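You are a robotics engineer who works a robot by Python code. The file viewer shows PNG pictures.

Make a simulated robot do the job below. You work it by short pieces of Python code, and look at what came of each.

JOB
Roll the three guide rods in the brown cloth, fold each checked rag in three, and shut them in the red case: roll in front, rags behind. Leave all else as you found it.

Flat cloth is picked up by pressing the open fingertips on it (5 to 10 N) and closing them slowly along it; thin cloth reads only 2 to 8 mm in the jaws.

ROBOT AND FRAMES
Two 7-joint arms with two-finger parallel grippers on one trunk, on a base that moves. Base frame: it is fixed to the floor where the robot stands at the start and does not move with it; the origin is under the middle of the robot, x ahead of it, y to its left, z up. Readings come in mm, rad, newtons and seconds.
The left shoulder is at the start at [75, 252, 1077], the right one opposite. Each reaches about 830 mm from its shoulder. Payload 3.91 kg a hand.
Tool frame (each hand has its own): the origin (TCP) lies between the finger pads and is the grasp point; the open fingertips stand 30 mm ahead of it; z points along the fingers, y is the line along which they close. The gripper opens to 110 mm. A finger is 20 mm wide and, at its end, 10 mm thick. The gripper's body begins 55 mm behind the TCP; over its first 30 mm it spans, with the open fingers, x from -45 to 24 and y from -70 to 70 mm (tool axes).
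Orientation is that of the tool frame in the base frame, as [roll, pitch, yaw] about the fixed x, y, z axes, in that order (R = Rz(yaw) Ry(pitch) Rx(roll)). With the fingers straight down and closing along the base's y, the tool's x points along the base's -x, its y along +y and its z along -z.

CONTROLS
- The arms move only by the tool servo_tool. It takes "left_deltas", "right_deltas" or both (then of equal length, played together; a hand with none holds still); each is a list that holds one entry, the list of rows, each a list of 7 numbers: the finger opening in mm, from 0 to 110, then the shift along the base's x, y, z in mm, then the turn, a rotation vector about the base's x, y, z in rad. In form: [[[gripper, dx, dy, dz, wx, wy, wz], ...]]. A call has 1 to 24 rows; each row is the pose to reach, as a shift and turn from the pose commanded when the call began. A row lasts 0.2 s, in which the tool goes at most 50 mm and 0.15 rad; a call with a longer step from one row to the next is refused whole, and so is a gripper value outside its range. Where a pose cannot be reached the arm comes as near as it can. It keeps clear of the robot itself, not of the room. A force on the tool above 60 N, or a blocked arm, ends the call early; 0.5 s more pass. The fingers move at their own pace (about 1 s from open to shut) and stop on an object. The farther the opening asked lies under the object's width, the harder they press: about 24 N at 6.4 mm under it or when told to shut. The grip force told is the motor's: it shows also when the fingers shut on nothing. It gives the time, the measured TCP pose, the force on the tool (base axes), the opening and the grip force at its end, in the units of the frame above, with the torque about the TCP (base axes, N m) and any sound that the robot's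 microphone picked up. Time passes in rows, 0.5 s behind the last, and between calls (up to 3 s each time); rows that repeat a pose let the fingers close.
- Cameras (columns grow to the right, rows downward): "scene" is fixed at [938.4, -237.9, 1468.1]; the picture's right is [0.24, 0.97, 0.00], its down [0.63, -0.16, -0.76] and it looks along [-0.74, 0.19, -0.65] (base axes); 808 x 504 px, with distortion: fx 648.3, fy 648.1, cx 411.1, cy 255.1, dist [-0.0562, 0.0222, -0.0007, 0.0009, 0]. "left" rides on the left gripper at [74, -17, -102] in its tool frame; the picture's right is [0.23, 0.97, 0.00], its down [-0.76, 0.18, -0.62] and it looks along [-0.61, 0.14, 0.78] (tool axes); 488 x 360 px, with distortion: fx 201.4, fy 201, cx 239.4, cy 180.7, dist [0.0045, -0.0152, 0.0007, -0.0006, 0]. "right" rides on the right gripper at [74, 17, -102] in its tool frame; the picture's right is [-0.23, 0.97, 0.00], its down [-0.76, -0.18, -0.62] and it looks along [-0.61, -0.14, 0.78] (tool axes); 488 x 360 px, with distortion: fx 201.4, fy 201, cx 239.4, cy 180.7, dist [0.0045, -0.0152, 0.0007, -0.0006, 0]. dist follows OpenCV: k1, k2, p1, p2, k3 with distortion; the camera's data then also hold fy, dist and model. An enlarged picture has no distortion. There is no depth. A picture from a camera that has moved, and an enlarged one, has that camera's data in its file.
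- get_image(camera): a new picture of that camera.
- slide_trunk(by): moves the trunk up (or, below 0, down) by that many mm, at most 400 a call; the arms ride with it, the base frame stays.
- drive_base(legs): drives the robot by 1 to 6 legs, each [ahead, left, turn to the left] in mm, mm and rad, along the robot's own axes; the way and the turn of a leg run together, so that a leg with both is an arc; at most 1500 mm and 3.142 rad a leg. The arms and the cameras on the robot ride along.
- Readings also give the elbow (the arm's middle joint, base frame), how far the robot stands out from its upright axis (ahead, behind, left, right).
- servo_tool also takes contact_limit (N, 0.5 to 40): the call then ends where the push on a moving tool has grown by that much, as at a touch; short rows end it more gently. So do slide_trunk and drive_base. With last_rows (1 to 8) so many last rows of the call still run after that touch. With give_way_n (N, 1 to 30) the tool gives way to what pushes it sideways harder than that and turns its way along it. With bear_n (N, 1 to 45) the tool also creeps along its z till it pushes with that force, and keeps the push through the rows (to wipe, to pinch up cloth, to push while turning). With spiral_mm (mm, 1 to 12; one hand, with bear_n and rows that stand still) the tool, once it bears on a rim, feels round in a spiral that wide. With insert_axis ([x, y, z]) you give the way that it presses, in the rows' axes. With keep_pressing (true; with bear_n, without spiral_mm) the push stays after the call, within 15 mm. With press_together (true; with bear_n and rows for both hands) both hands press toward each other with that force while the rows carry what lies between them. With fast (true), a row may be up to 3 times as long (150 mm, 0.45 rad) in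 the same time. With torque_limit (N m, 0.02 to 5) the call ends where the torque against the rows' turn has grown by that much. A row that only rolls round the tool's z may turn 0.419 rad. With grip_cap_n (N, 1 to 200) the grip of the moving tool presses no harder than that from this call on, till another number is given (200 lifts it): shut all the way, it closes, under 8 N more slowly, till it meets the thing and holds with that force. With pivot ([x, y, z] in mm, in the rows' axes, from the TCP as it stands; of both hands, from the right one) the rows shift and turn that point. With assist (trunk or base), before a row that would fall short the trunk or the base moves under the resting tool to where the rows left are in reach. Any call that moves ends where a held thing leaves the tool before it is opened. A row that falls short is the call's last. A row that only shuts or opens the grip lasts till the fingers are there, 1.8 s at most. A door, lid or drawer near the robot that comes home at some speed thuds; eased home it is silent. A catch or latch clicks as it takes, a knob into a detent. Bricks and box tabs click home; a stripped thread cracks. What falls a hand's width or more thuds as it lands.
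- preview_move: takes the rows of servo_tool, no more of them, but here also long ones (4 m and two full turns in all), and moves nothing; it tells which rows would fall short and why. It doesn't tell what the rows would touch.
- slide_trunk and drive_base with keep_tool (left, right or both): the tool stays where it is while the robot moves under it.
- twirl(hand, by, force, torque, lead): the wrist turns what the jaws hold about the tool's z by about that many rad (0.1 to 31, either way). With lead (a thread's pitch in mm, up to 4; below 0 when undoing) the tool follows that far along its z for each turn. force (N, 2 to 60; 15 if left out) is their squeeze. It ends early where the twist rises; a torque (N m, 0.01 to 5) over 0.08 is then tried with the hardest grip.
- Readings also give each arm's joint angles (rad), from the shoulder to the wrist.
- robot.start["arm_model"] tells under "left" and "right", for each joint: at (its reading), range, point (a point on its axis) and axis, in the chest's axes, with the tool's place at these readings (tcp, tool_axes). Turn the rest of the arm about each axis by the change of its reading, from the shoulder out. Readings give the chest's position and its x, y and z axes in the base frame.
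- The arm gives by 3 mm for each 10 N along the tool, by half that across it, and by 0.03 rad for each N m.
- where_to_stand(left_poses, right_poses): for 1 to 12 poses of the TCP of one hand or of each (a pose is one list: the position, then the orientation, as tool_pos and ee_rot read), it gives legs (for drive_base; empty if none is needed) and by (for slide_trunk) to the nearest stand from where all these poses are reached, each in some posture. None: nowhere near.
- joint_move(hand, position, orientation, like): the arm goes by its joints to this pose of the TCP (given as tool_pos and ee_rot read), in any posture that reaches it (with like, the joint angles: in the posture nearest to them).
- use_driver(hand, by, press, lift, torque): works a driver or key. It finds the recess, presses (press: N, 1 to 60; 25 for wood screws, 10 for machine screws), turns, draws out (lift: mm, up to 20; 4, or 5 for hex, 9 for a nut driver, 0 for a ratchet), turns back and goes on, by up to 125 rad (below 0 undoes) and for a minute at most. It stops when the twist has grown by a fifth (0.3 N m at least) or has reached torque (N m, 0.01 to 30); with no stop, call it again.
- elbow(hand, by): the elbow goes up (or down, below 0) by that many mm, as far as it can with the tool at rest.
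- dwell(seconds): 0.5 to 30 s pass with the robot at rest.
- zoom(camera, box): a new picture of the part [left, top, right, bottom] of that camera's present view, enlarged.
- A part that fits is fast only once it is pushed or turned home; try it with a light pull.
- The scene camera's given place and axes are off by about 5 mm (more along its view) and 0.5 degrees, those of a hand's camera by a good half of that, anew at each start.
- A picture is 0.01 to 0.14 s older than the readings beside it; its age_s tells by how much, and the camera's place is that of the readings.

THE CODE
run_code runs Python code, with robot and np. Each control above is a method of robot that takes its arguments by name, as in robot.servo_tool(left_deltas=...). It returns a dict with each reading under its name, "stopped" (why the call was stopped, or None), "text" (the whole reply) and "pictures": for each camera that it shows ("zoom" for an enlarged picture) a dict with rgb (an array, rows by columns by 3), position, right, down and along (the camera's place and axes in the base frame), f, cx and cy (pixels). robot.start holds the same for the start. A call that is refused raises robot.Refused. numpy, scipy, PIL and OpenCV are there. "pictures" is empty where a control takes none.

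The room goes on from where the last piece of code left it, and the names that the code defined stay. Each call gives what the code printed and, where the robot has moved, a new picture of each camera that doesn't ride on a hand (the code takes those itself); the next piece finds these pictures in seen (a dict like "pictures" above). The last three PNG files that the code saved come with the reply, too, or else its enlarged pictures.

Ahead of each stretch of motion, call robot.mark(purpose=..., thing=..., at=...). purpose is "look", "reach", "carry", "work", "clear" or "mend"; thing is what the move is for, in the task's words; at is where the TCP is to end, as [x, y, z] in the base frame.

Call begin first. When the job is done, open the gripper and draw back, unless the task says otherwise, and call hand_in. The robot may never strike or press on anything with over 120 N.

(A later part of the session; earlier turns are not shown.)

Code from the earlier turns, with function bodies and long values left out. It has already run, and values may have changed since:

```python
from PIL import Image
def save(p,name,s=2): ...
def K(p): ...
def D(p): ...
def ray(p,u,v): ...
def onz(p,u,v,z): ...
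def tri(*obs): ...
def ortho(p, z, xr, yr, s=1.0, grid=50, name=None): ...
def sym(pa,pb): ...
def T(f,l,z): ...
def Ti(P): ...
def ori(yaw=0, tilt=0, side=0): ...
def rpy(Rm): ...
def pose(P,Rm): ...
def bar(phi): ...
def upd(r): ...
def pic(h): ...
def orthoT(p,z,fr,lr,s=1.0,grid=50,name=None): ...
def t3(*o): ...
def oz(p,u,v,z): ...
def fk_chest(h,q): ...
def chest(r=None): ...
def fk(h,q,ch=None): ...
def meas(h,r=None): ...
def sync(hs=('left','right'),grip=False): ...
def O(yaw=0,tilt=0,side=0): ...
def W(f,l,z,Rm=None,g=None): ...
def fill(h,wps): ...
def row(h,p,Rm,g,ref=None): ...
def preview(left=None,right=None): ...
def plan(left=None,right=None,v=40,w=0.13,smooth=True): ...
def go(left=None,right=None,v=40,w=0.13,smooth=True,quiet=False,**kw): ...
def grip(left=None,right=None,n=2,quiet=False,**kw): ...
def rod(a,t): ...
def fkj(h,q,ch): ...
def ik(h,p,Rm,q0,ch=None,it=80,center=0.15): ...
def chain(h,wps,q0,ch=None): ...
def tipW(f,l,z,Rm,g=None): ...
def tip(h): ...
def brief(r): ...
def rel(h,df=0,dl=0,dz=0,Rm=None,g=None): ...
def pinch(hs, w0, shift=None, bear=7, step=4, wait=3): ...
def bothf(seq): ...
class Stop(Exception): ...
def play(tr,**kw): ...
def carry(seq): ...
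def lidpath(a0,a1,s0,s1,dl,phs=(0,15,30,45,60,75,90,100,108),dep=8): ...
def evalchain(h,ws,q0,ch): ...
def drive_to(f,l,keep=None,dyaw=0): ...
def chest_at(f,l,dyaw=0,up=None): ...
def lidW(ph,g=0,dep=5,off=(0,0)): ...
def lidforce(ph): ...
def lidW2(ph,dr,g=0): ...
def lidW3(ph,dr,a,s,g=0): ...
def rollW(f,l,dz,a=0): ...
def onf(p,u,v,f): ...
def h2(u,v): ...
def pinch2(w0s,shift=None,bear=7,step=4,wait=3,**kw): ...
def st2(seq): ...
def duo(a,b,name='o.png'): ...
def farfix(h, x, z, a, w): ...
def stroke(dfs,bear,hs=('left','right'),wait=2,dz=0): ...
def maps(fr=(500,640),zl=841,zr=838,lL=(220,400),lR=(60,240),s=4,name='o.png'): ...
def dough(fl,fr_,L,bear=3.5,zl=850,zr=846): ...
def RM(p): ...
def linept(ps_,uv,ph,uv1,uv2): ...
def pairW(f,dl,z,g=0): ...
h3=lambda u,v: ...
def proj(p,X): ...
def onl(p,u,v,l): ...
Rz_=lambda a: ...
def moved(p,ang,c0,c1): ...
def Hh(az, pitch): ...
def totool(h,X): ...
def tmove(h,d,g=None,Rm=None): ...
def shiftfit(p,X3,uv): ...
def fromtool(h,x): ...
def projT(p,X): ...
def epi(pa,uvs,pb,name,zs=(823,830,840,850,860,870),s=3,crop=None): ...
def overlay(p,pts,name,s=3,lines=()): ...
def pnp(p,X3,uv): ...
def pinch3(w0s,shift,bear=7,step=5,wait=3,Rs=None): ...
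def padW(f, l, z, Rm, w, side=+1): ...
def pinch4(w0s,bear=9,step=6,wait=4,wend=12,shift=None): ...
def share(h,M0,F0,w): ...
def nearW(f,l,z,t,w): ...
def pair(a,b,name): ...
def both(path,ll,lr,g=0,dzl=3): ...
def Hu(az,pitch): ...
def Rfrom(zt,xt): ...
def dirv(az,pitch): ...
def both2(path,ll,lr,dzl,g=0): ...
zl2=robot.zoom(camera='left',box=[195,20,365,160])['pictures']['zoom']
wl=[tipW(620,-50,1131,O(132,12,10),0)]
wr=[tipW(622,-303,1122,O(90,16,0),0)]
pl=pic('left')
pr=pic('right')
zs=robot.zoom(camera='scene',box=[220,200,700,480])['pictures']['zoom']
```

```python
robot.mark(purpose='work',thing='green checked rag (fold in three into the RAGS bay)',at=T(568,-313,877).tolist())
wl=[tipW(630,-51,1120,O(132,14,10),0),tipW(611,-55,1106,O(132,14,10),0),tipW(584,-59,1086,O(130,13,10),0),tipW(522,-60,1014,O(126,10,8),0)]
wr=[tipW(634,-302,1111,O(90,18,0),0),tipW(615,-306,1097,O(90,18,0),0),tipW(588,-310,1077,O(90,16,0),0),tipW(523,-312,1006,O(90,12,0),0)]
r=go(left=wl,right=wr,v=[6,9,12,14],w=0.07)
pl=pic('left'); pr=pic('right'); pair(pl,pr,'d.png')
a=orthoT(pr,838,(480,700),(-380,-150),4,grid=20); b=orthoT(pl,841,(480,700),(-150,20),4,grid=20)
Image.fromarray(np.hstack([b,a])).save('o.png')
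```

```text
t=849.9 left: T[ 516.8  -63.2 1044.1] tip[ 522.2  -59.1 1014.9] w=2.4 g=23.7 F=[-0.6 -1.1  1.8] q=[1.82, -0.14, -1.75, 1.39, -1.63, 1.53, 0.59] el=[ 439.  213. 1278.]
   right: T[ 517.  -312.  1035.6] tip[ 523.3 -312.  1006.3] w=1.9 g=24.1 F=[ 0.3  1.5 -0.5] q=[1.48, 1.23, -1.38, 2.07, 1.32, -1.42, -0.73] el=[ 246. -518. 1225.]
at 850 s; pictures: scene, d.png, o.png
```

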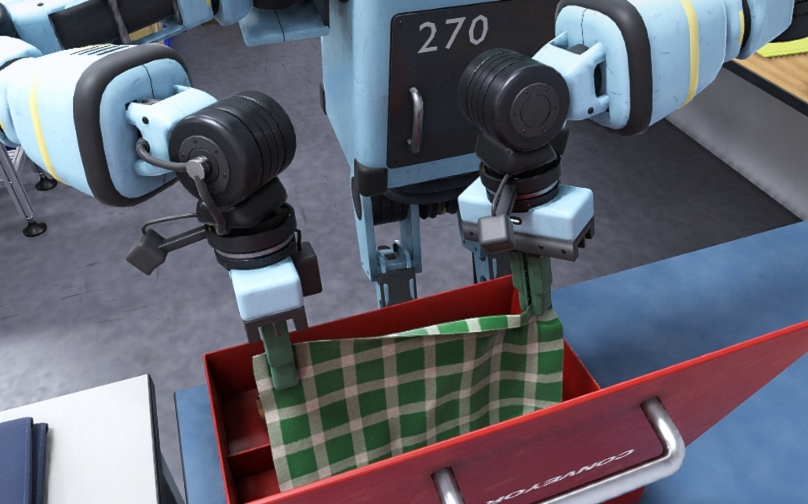

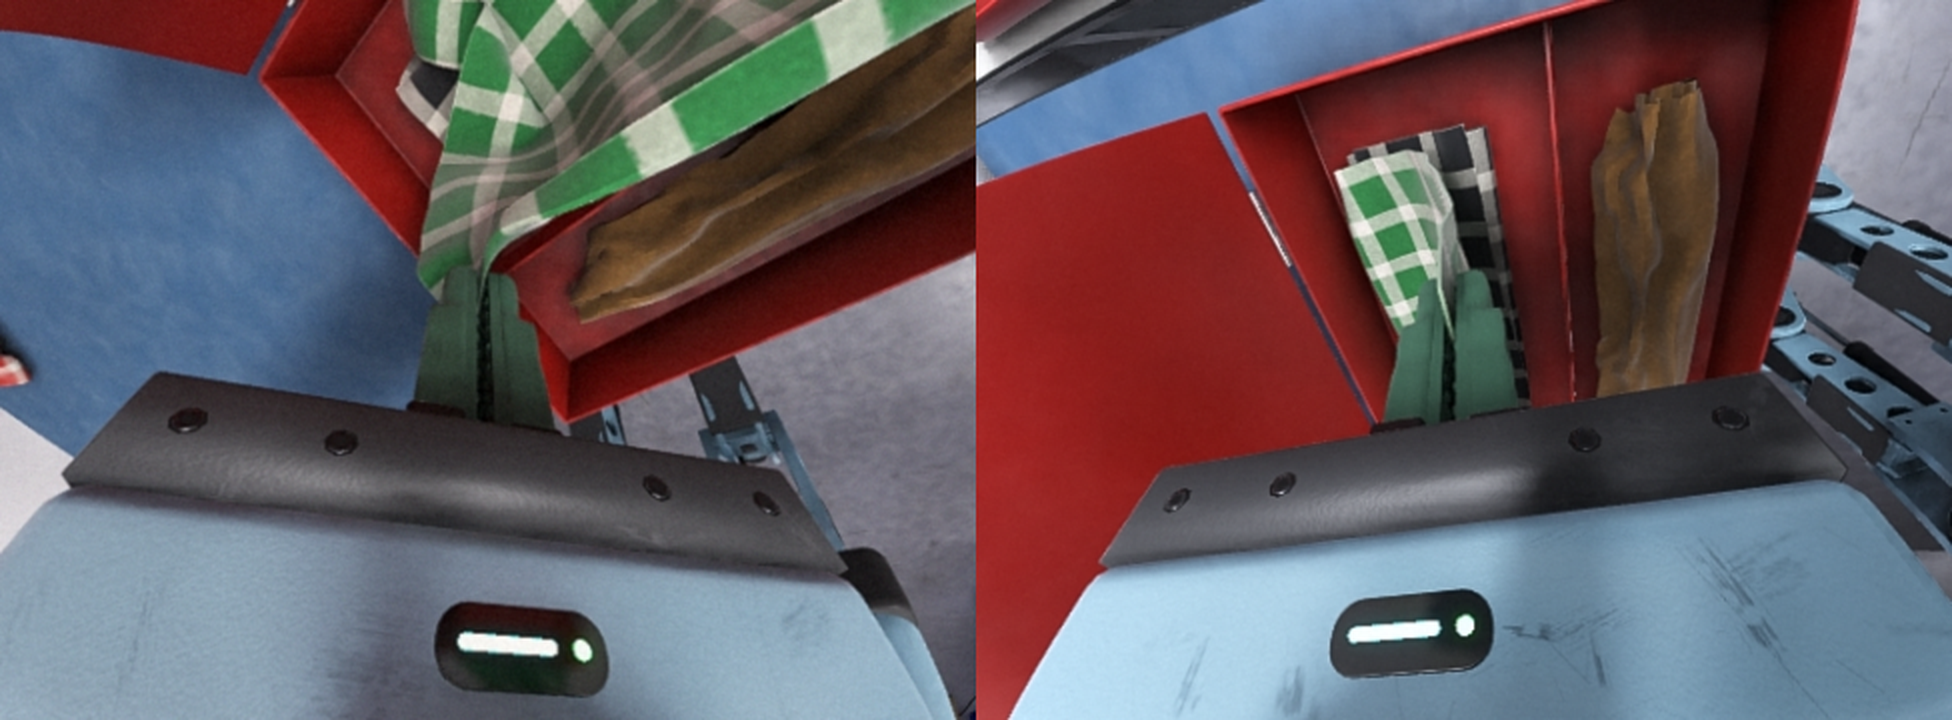

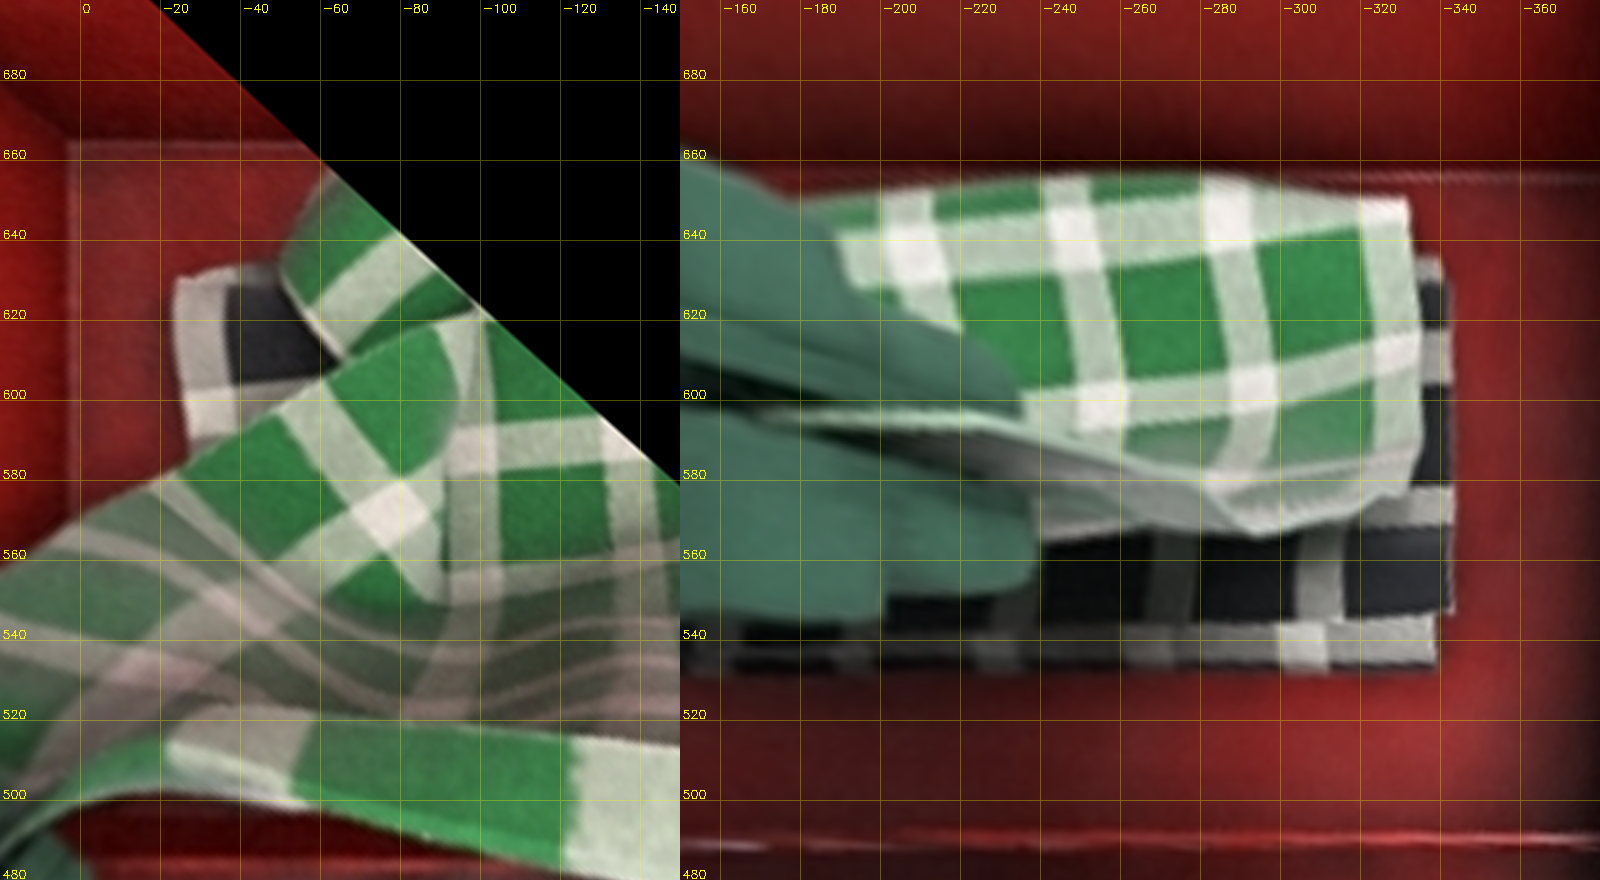

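```python
robot.mark(purpose='mend',thing='tucked edge of the green rag',at=T(520,-58,1170).tolist())
wl=[tipW(570,-58,1085,O(128,10,9),0),tipW(575,-57,1148,O(130,8,10),0),tipW(528,-57,1146,O(130,6,10),0)]
wr=[tipW(570,-310,1076,O(90,10,0),0),tipW(575,-308,1140,O(90,8,0),0),tipW(528,-308,1138,O(90,6,0),0)]
rp=robot.preview_move(left_deltas=[[row('left',*x) for x in wl]],right_deltas=[[row('right',*x) for x in wr]]); print(rp['text'])
assert 'every row is in reach' in rp['text']
r=go(left=wl,right=wr,v=[16,14,10],w=0.07)
r=upd(robot.dwell(seconds=0.8))
pl=pic('left'); pr=pic('right'); pair(pl,pr,'d.png')
zs=robot.zoom(camera='scene',box=[220,190,680,500])['pictures']['zoom']; save(zs,'s.png',2)
```

```text
every row is in reach
t=854.1 left: T[ 525.3  -61.4 1175.2] tip[ 528.4  -56.3 1145.8] w=2.4 g=23.5 F=[-0.9 -0.8  1.2] q=[2.01, -0.17, -1.58, 1.23, -1.43, 1.76, 0.51] el=[ 426.  204. 1341.]
   right: T[ 525.1 -307.2 1167.5] tip[ 528.4 -307.2 1137.7] w=1.9 g=23.4 F=[ 0.2  1.4 -0.7] q=[1.73, 1.12, -1.25, 1.93, 1.6, -1.79, -0.77] el=[ 283. -501. 1263.]
at 856 s; pictures: scene, d.png, s.png
```

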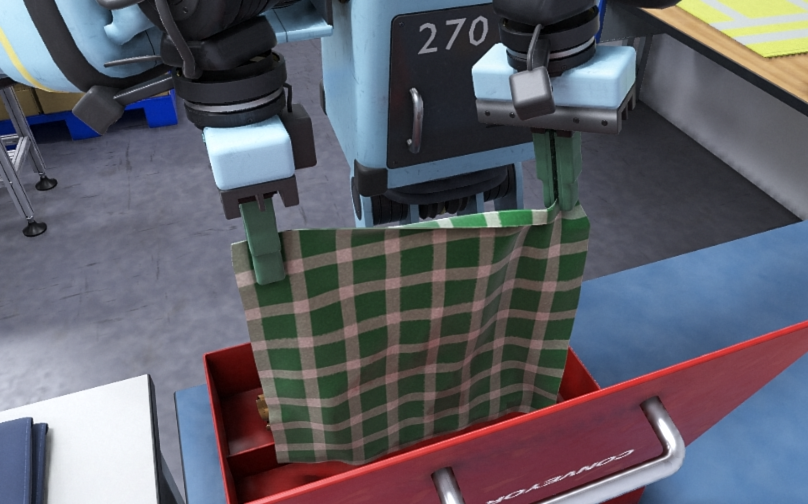

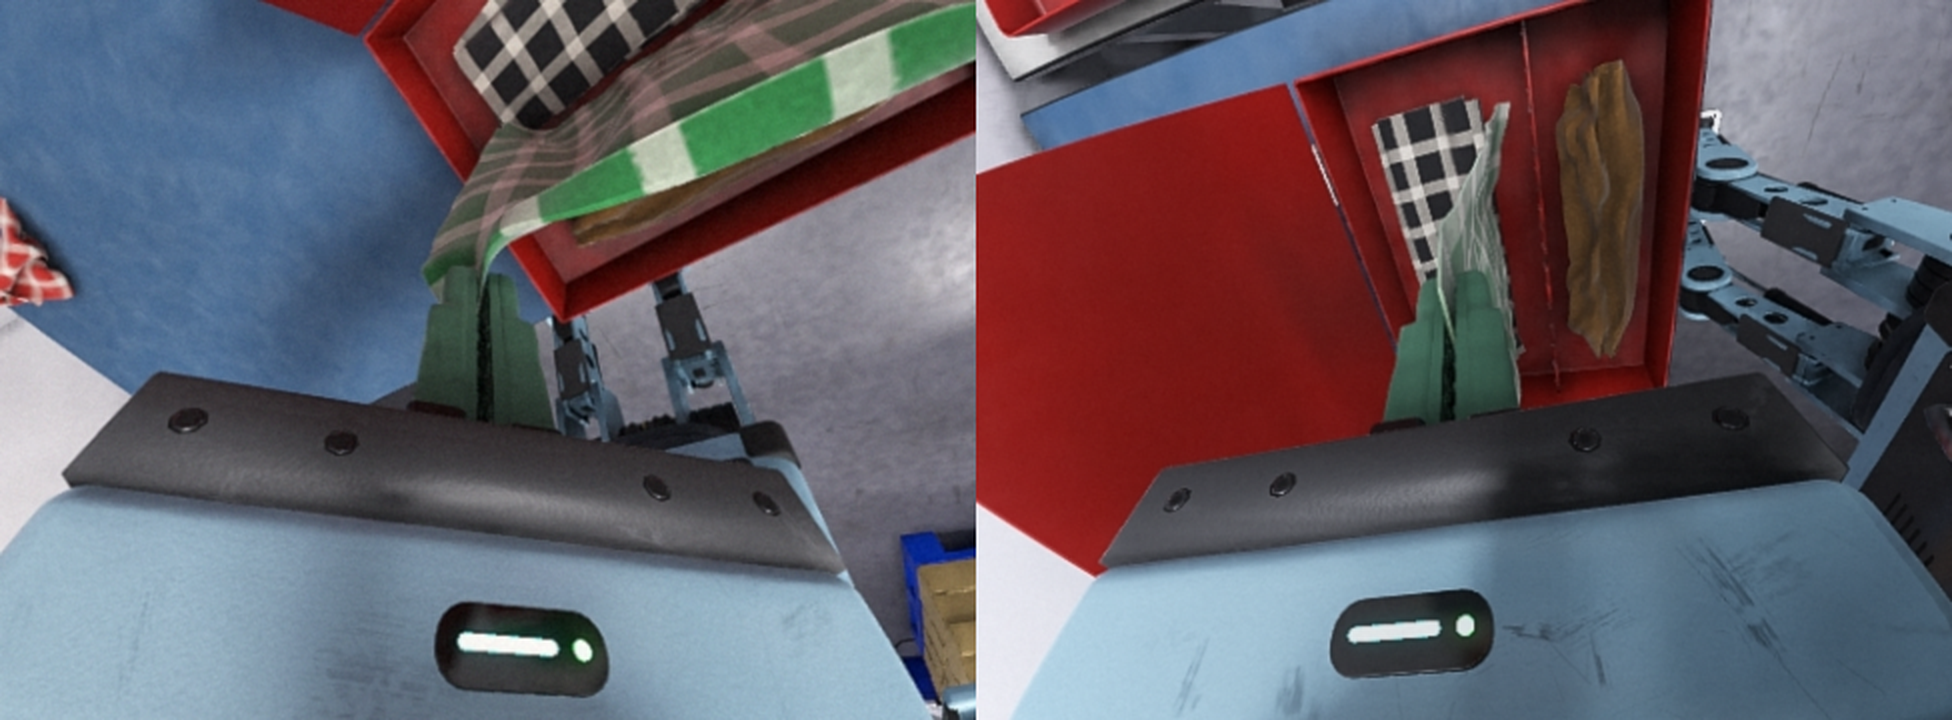

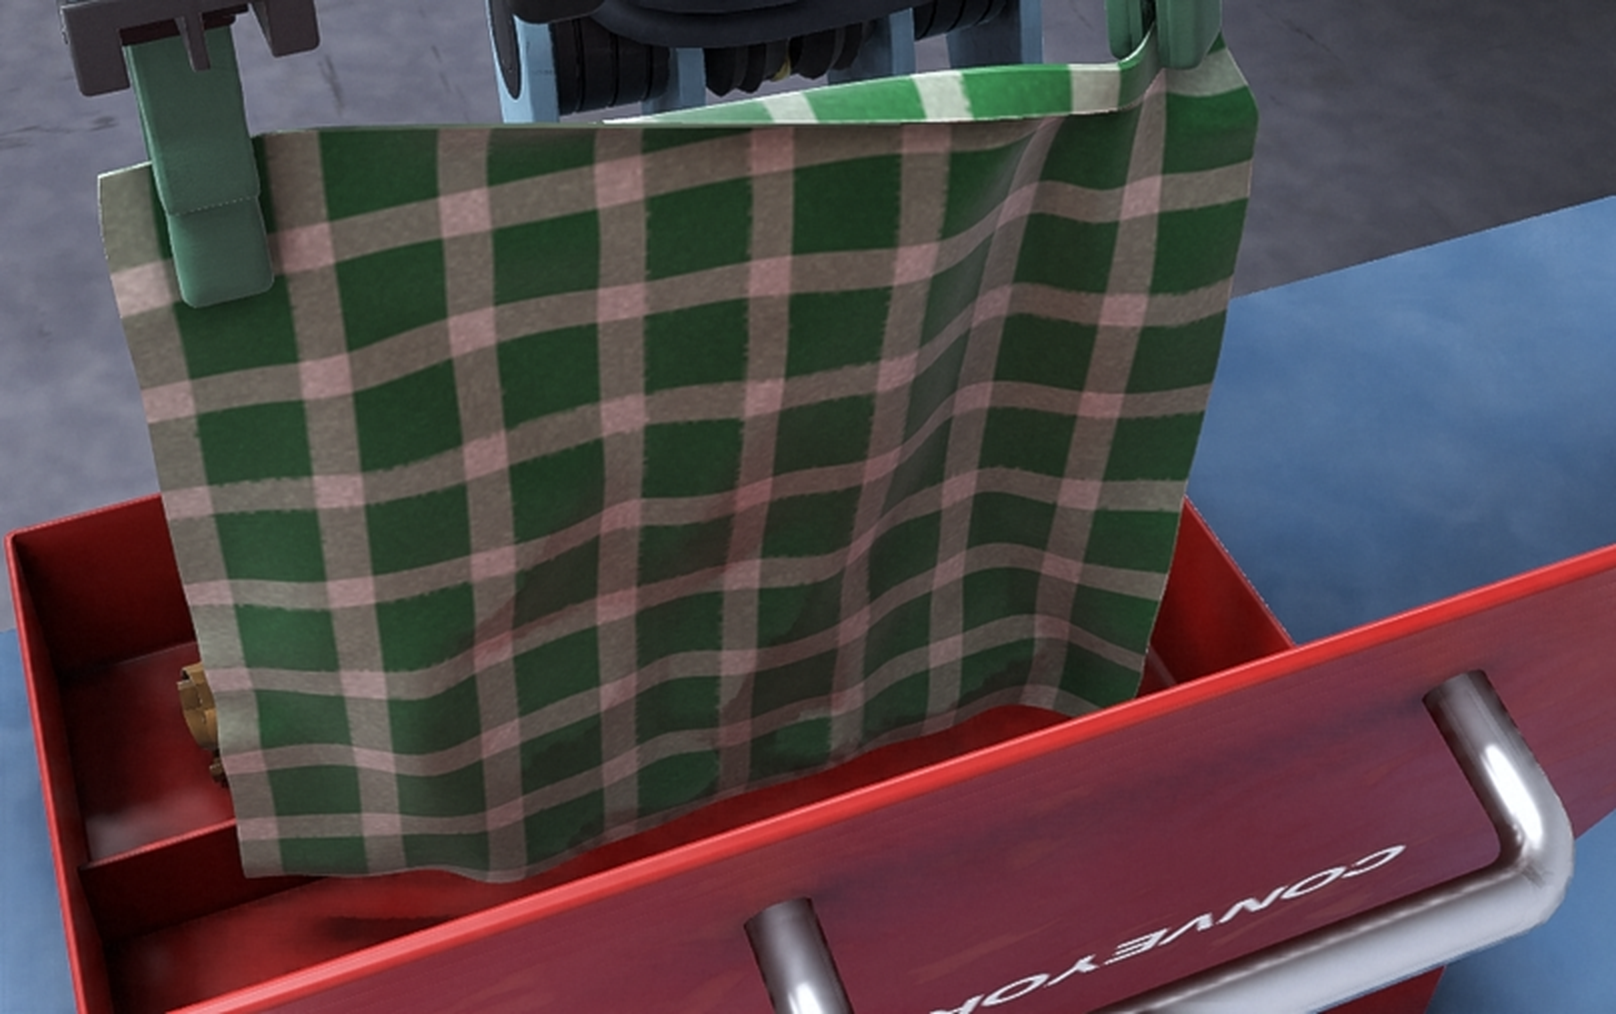

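```python
s=pic('scene'); save(s,'s.png',2)
a=pic('left'); b=pic('right'); pair(a,b,'p.png')
```

```text
at 857 s; pictures: s.png, p.png
```

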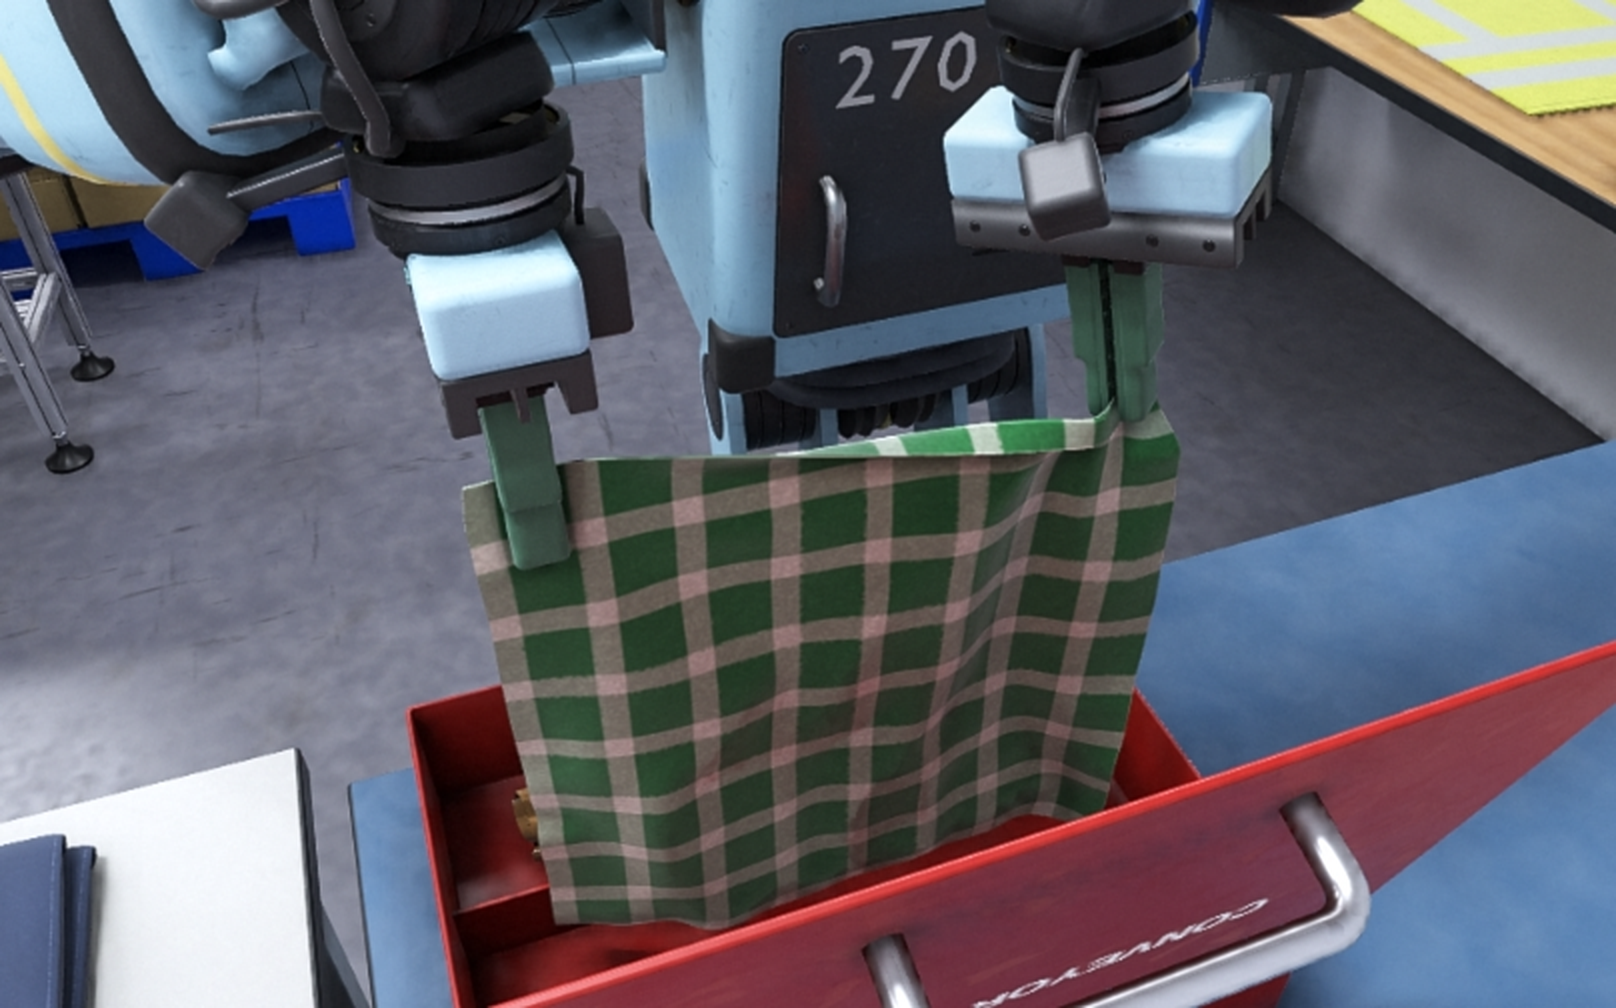

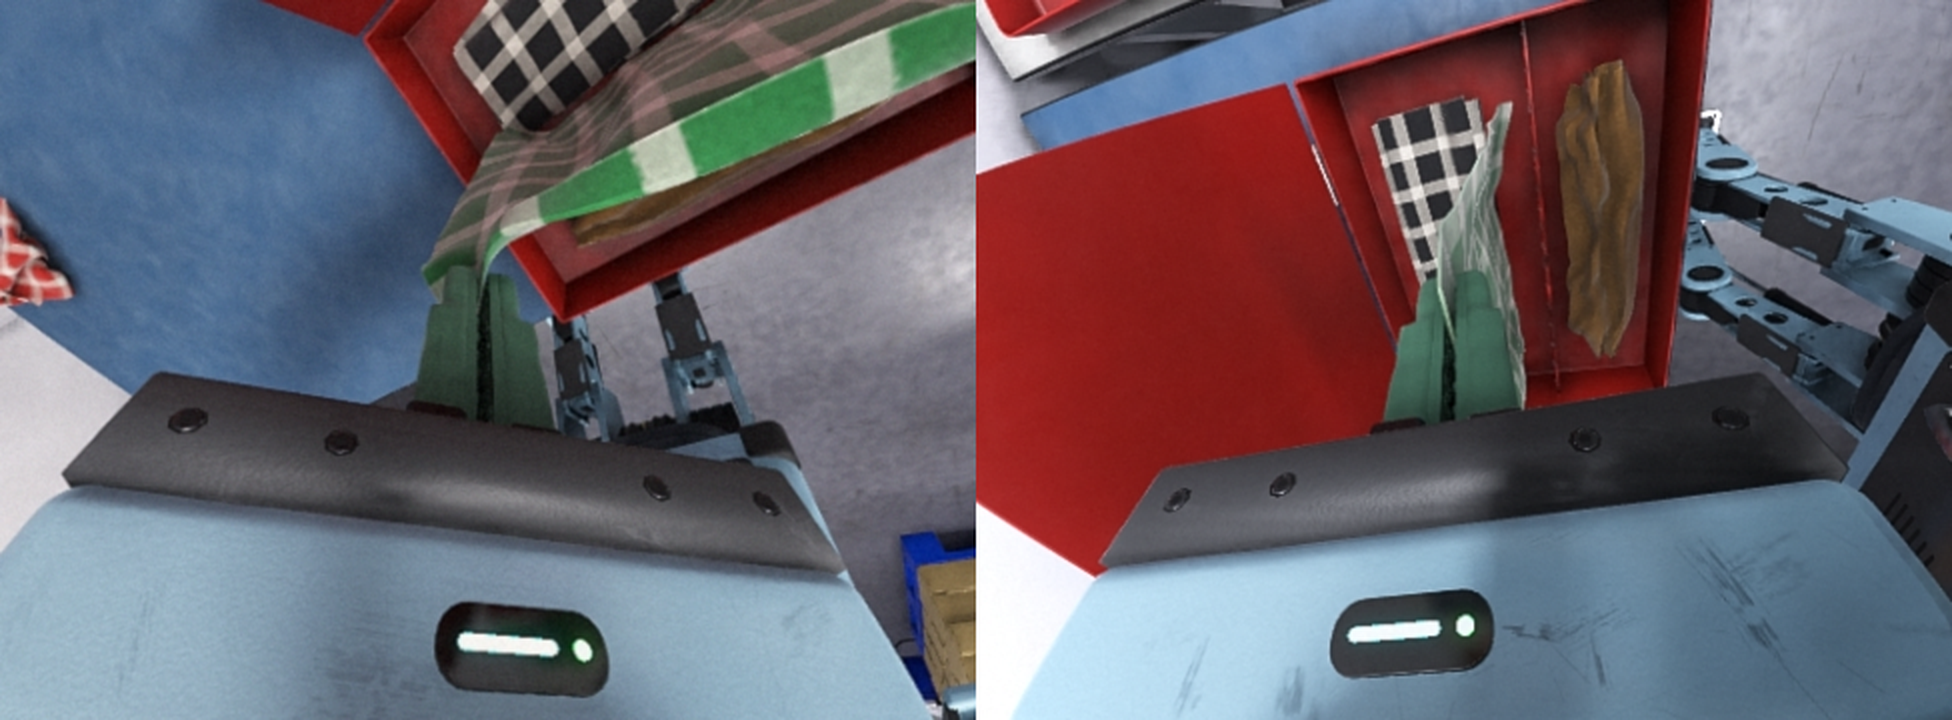

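```python
def b3(path,ll,lr,g=0):
    # path: f,z,tilt,left yaw,left side,dz left
    wl=[tipW(f,ll,z+dz,O(y,t,sl),g) for f,z,t,y,sl,dz in path]; wr=[tipW(f,lr,z,O(90,t,0),g) for f,z,t,y,sl,dz in path]
    return wl,wr
path=[(531,1122,8,130,10,8),(548,1108,10,130,10,8),(580,1084,14,128,10,8),(650,1008,20,122,8,8)]
wl,wr=b3(path,-56.3,-307.2)
preview(left=wl,right=wr)
robot.mark(purpose='work',thing='green checked rag',at=list(map(float,wr[-1][0])))
r=go(left=wl,right=wr,v=13)
a=pic('left'); b=pic('right'); pair(a,b,'p.png')
```

```text
every row is in reach
t=860.5 left: T[ 640.3  -59.  1044.4] tip[ 650.5  -55.1 1016.4] w=2.4 g=24.0 F=[-1.3 -0.3  1.6] q=[1.79, -0.23, -1.81, 0.96, -1.75, 1.4, 0.2] el=[ 431.  184. 1267.]
   right: T[ 640.2 -307.3 1036.1] tip[ 650.4 -307.3 1007.9] w=1.9 g=24.1 F=[-0.   0.6 -0.3] q=[1.52, 0.98, -1.4, 1.67, 1.23, -1.31, -0.87] el=[ 317. -474. 1215.]
at 861 s; pictures: scene, p.png
```

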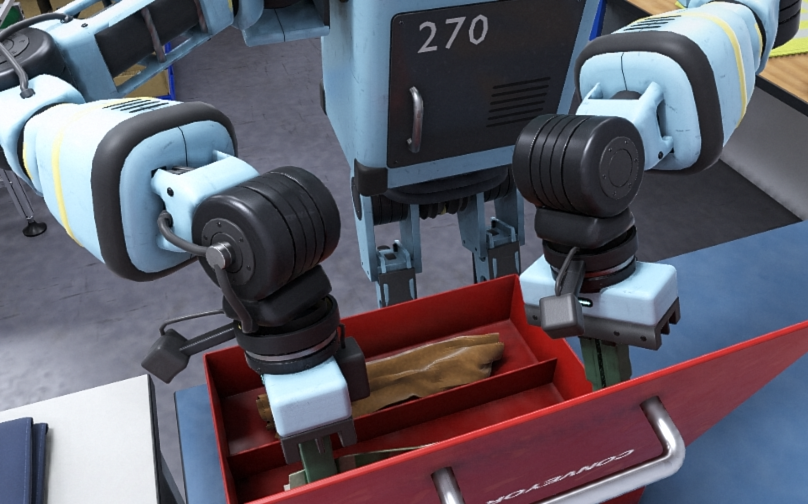

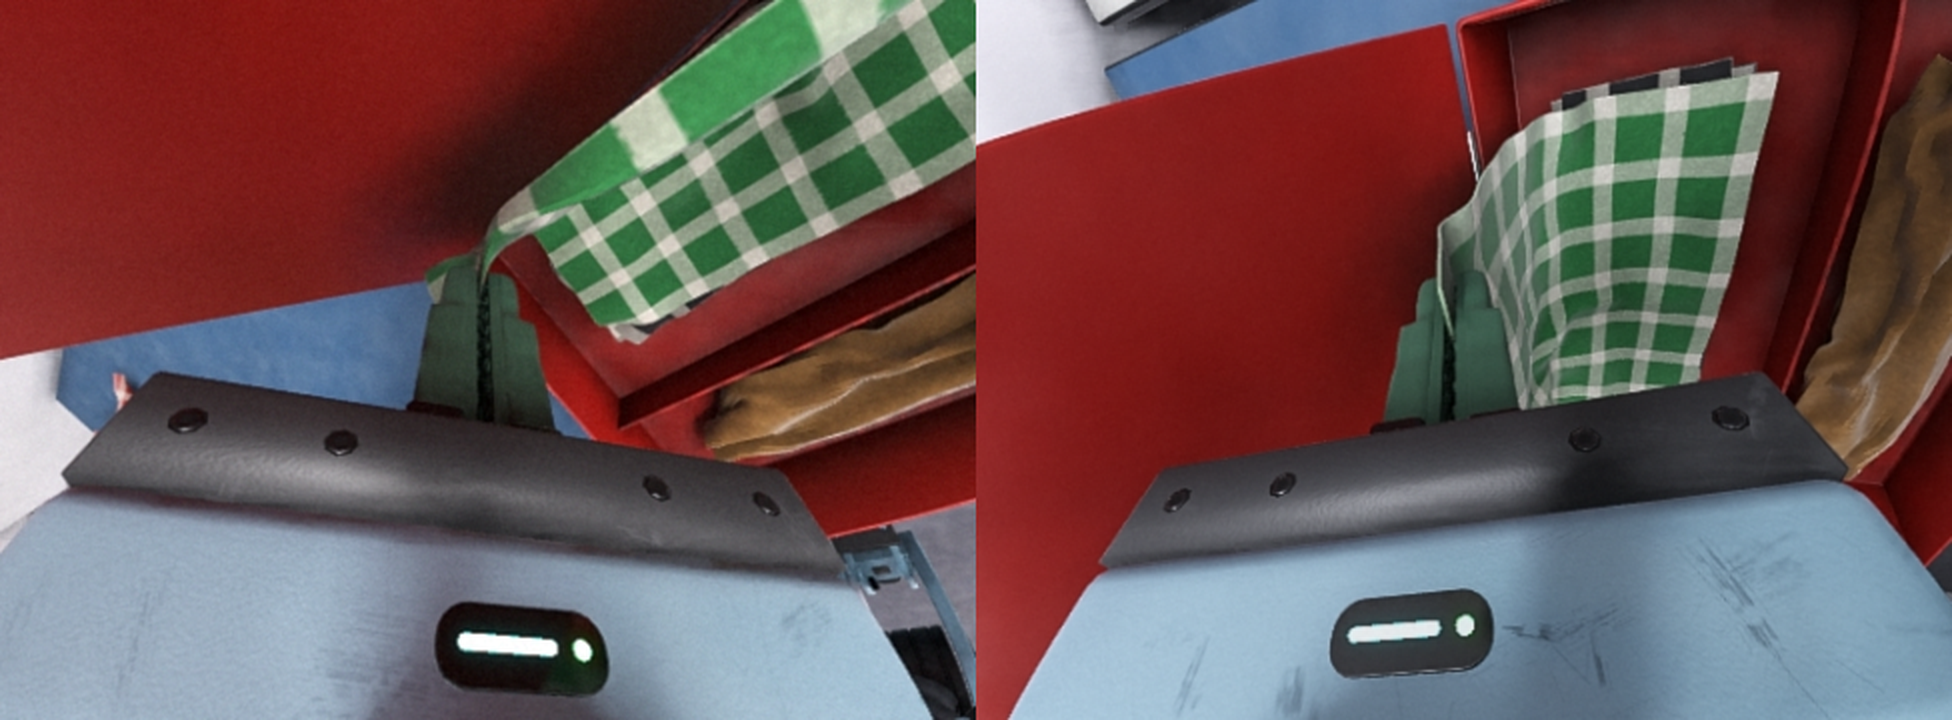

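```python
ia=orthoT(a,841,(480,690),(-400,20),s=2.4,grid=50); ib=orthoT(b,838,(480,690),(-400,20),s=2.4,grid=50)
print(type(ia), getattr(ia,'size',None))
def stack(ims,name):
    arr=[np.asarray(i) for i in ims]; Image.fromarray(np.vstack(arr).astype(np.uint8)).save(name)
stack([ia,ib],'o.png')
```

```text
<class 'numpy.ndarray'> 1524096
at 861 s; pictures: o.png
```

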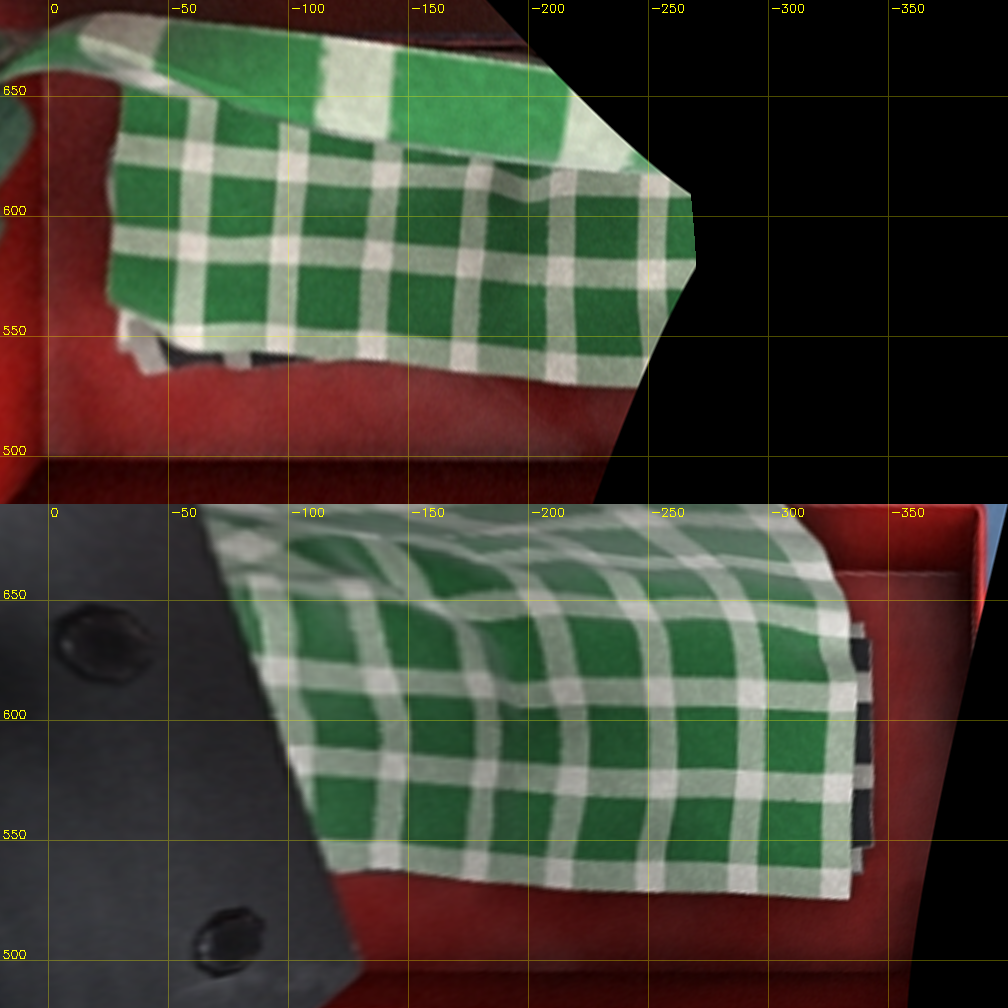

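```python
def b4(path,ll,lr,g=0):
    # path: f,z,tilt,left yaw,left side,dz left,df left
    wl=[tipW(f+df,ll,z+dz,O(y,t,sl),g) for f,z,t,y,sl,dz,df in path]; wr=[tipW(f,lr,z,O(90,t,0),g) for f,z,t,y,sl,dz,df in path]
    return wl,wr
path=[(625,989,15,118,8,8,5),(573,948,5,110,5,8,12),(522,909,-5,102,2,8,17)]
wl,wr=b4(path,-56.5,-307.0)
preview(left=wl,right=wr)
robot.mark(purpose='work',thing='green checked rag',at=list(map(float,wr[-1][0])))
r=go(left=wl,right=wr,v=13)
a=pic('left'); b=pic('right'); pair(a,b,'p.png')
ia=orthoT(a,845,(480,690),(-400,20),s=2.4,grid=50); ib=orthoT(b,842,(480,690),(-400,20),s=2.4,grid=50); stack([ia,ib],'o.png')
```

```text
every row is in reach
t=863.8 left: T[542.5 -56.7 947.1] tip[539.9 -55.6 917.2] w=2.4 g=23.5 F=[-1.2  0.4  1.2] q=[1.58, -0.15, -1.75, 1.08, -1.55, 1.42, -0.13] el=[ 435.  211. 1202.]
   right: T[ 524.7 -307.2  938.6] tip[ 522.  -307.1  908.7] w=1.9 g=23.9 F=[ 0.3  0.5 -0.5] q=[1.36, 1.03, -1.46, 1.74, 1.41, -1.47, -0.86] el=[ 296. -484. 1186.]
at 864 s; pictures: scene, p.png, o.png
```

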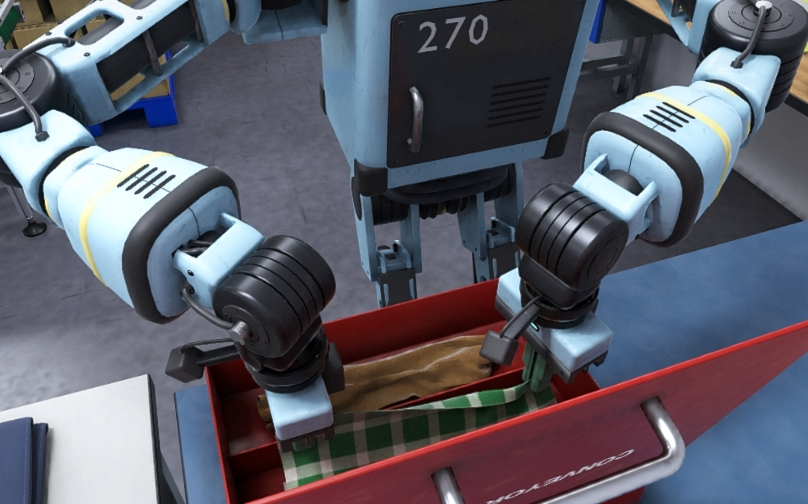

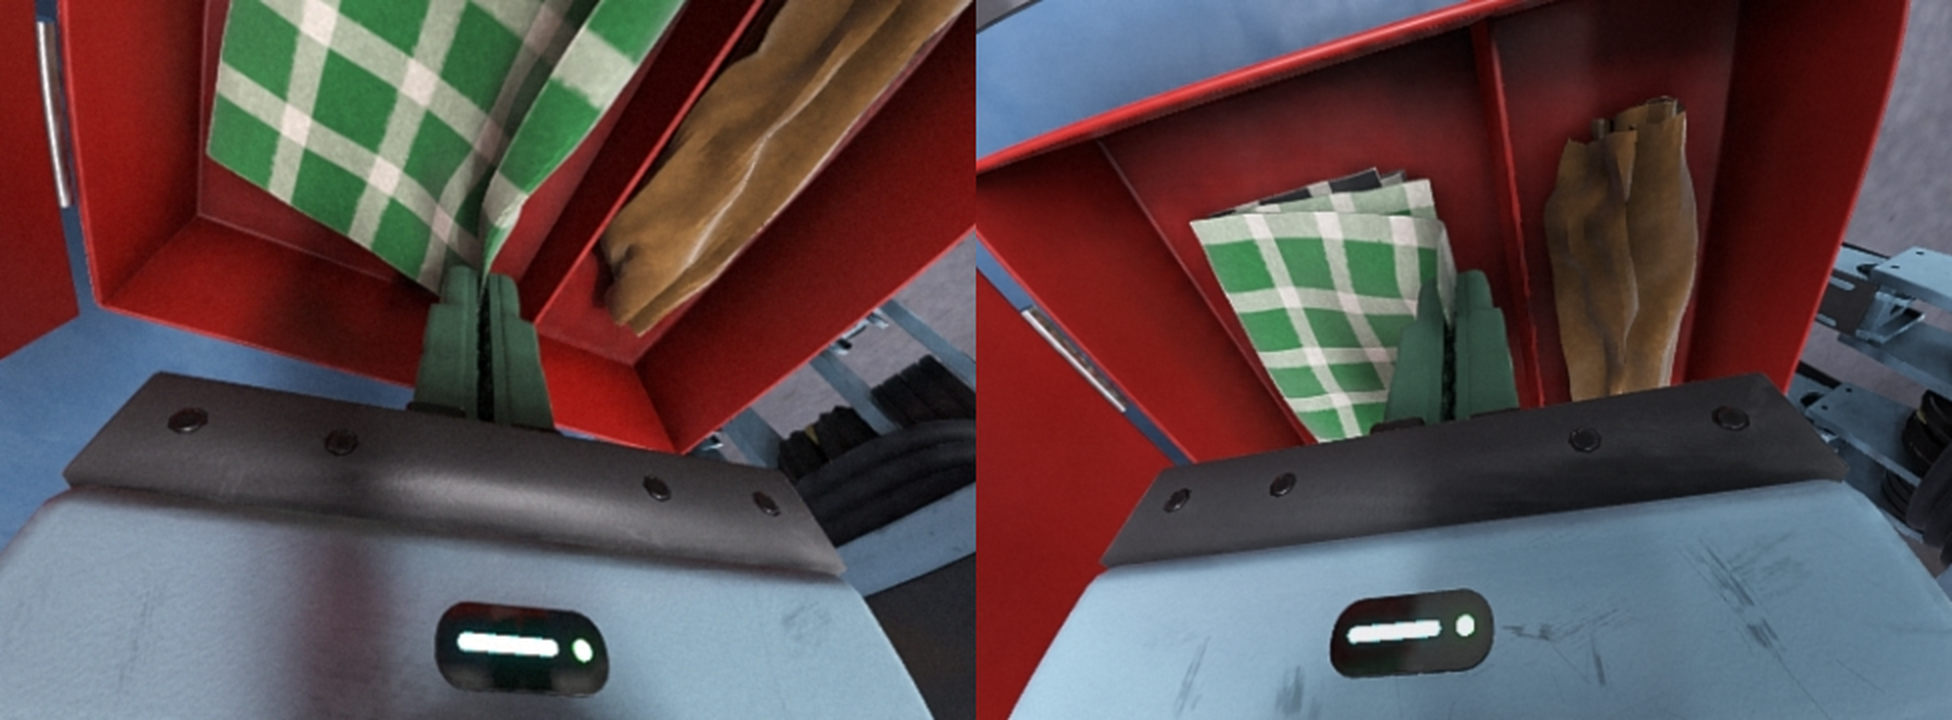

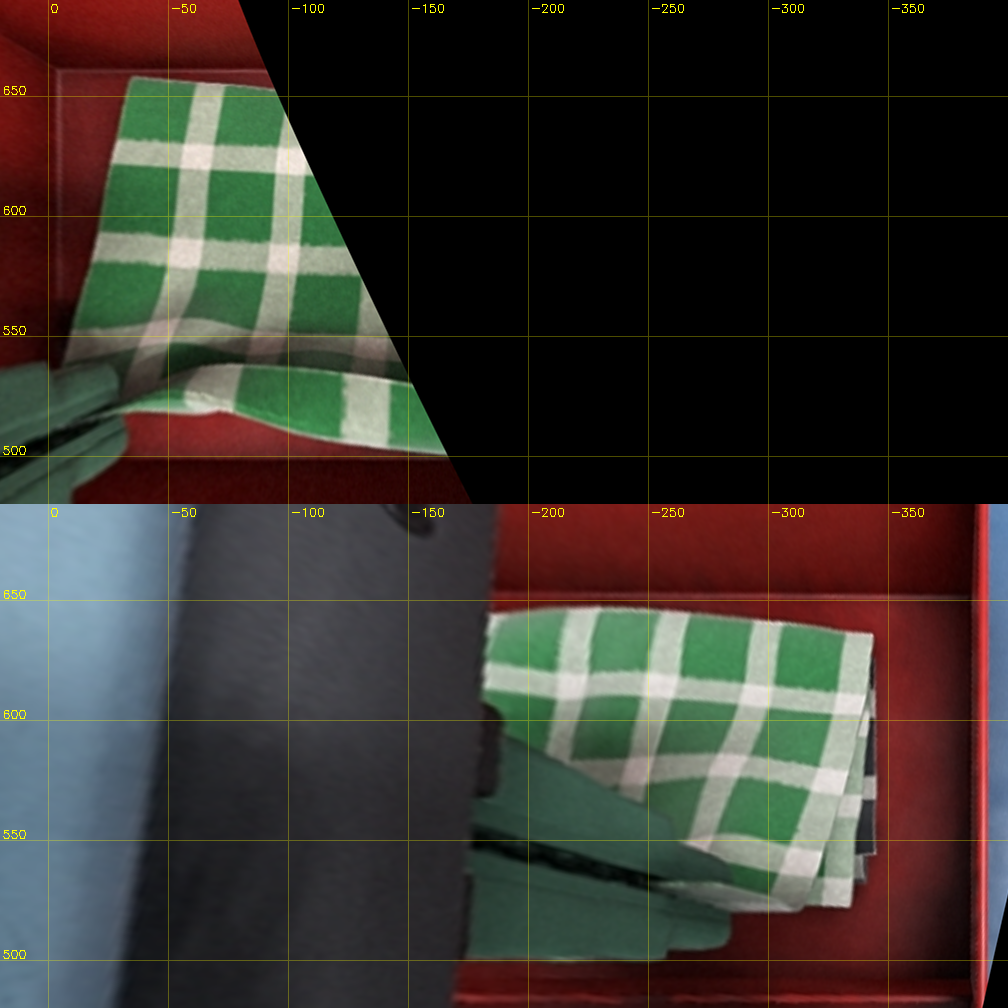

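```python
path=[(525,891,-4,100,1,8,18),(544,872,0,98,0,7,19),(569,859,6,97,0,6,20),(587,854,12,96,0,5,22)]
wl,wr=b4(path,-57.0,-307.0)
preview(left=wl,right=wr)
robot.mark(purpose='work',thing='green checked rag',at=list(map(float,wr[-1][0])))
r=go(left=wl,right=wr,v=11)
a=pic('left'); b=pic('right'); pair(a,b,'p.png')
ia=orthoT(a,848,(480,690),(-400,20),s=2.4,grid=50); ib=orthoT(b,845,(480,690),(-400,20),s=2.4,grid=50); stack([ia,ib],'o.png')
```

```text
every row is in reach
t=866.3 left: T[603.3 -56.3 889. ] tip[609.6 -56.3 859.7] w=2.4 g=24.1 F=[-1.1  0.4  1.8] q=[1.52, -0.18, -1.88, 0.96, -1.8, 1.16, -0.2] el=[ 428.  201. 1177.]
   right: T[ 580.7 -306.1  884.2] tip[ 587.  -306.1  854.9] w=1.9 g=23.8 F=[ 0.2  0.3 -0.4] q=[1.27, 0.99, -1.5, 1.67, 1.13, -1.13, -0.81] el=[ 300. -474. 1163.]
at 866 s; pictures: scene, p.png, o.png
```

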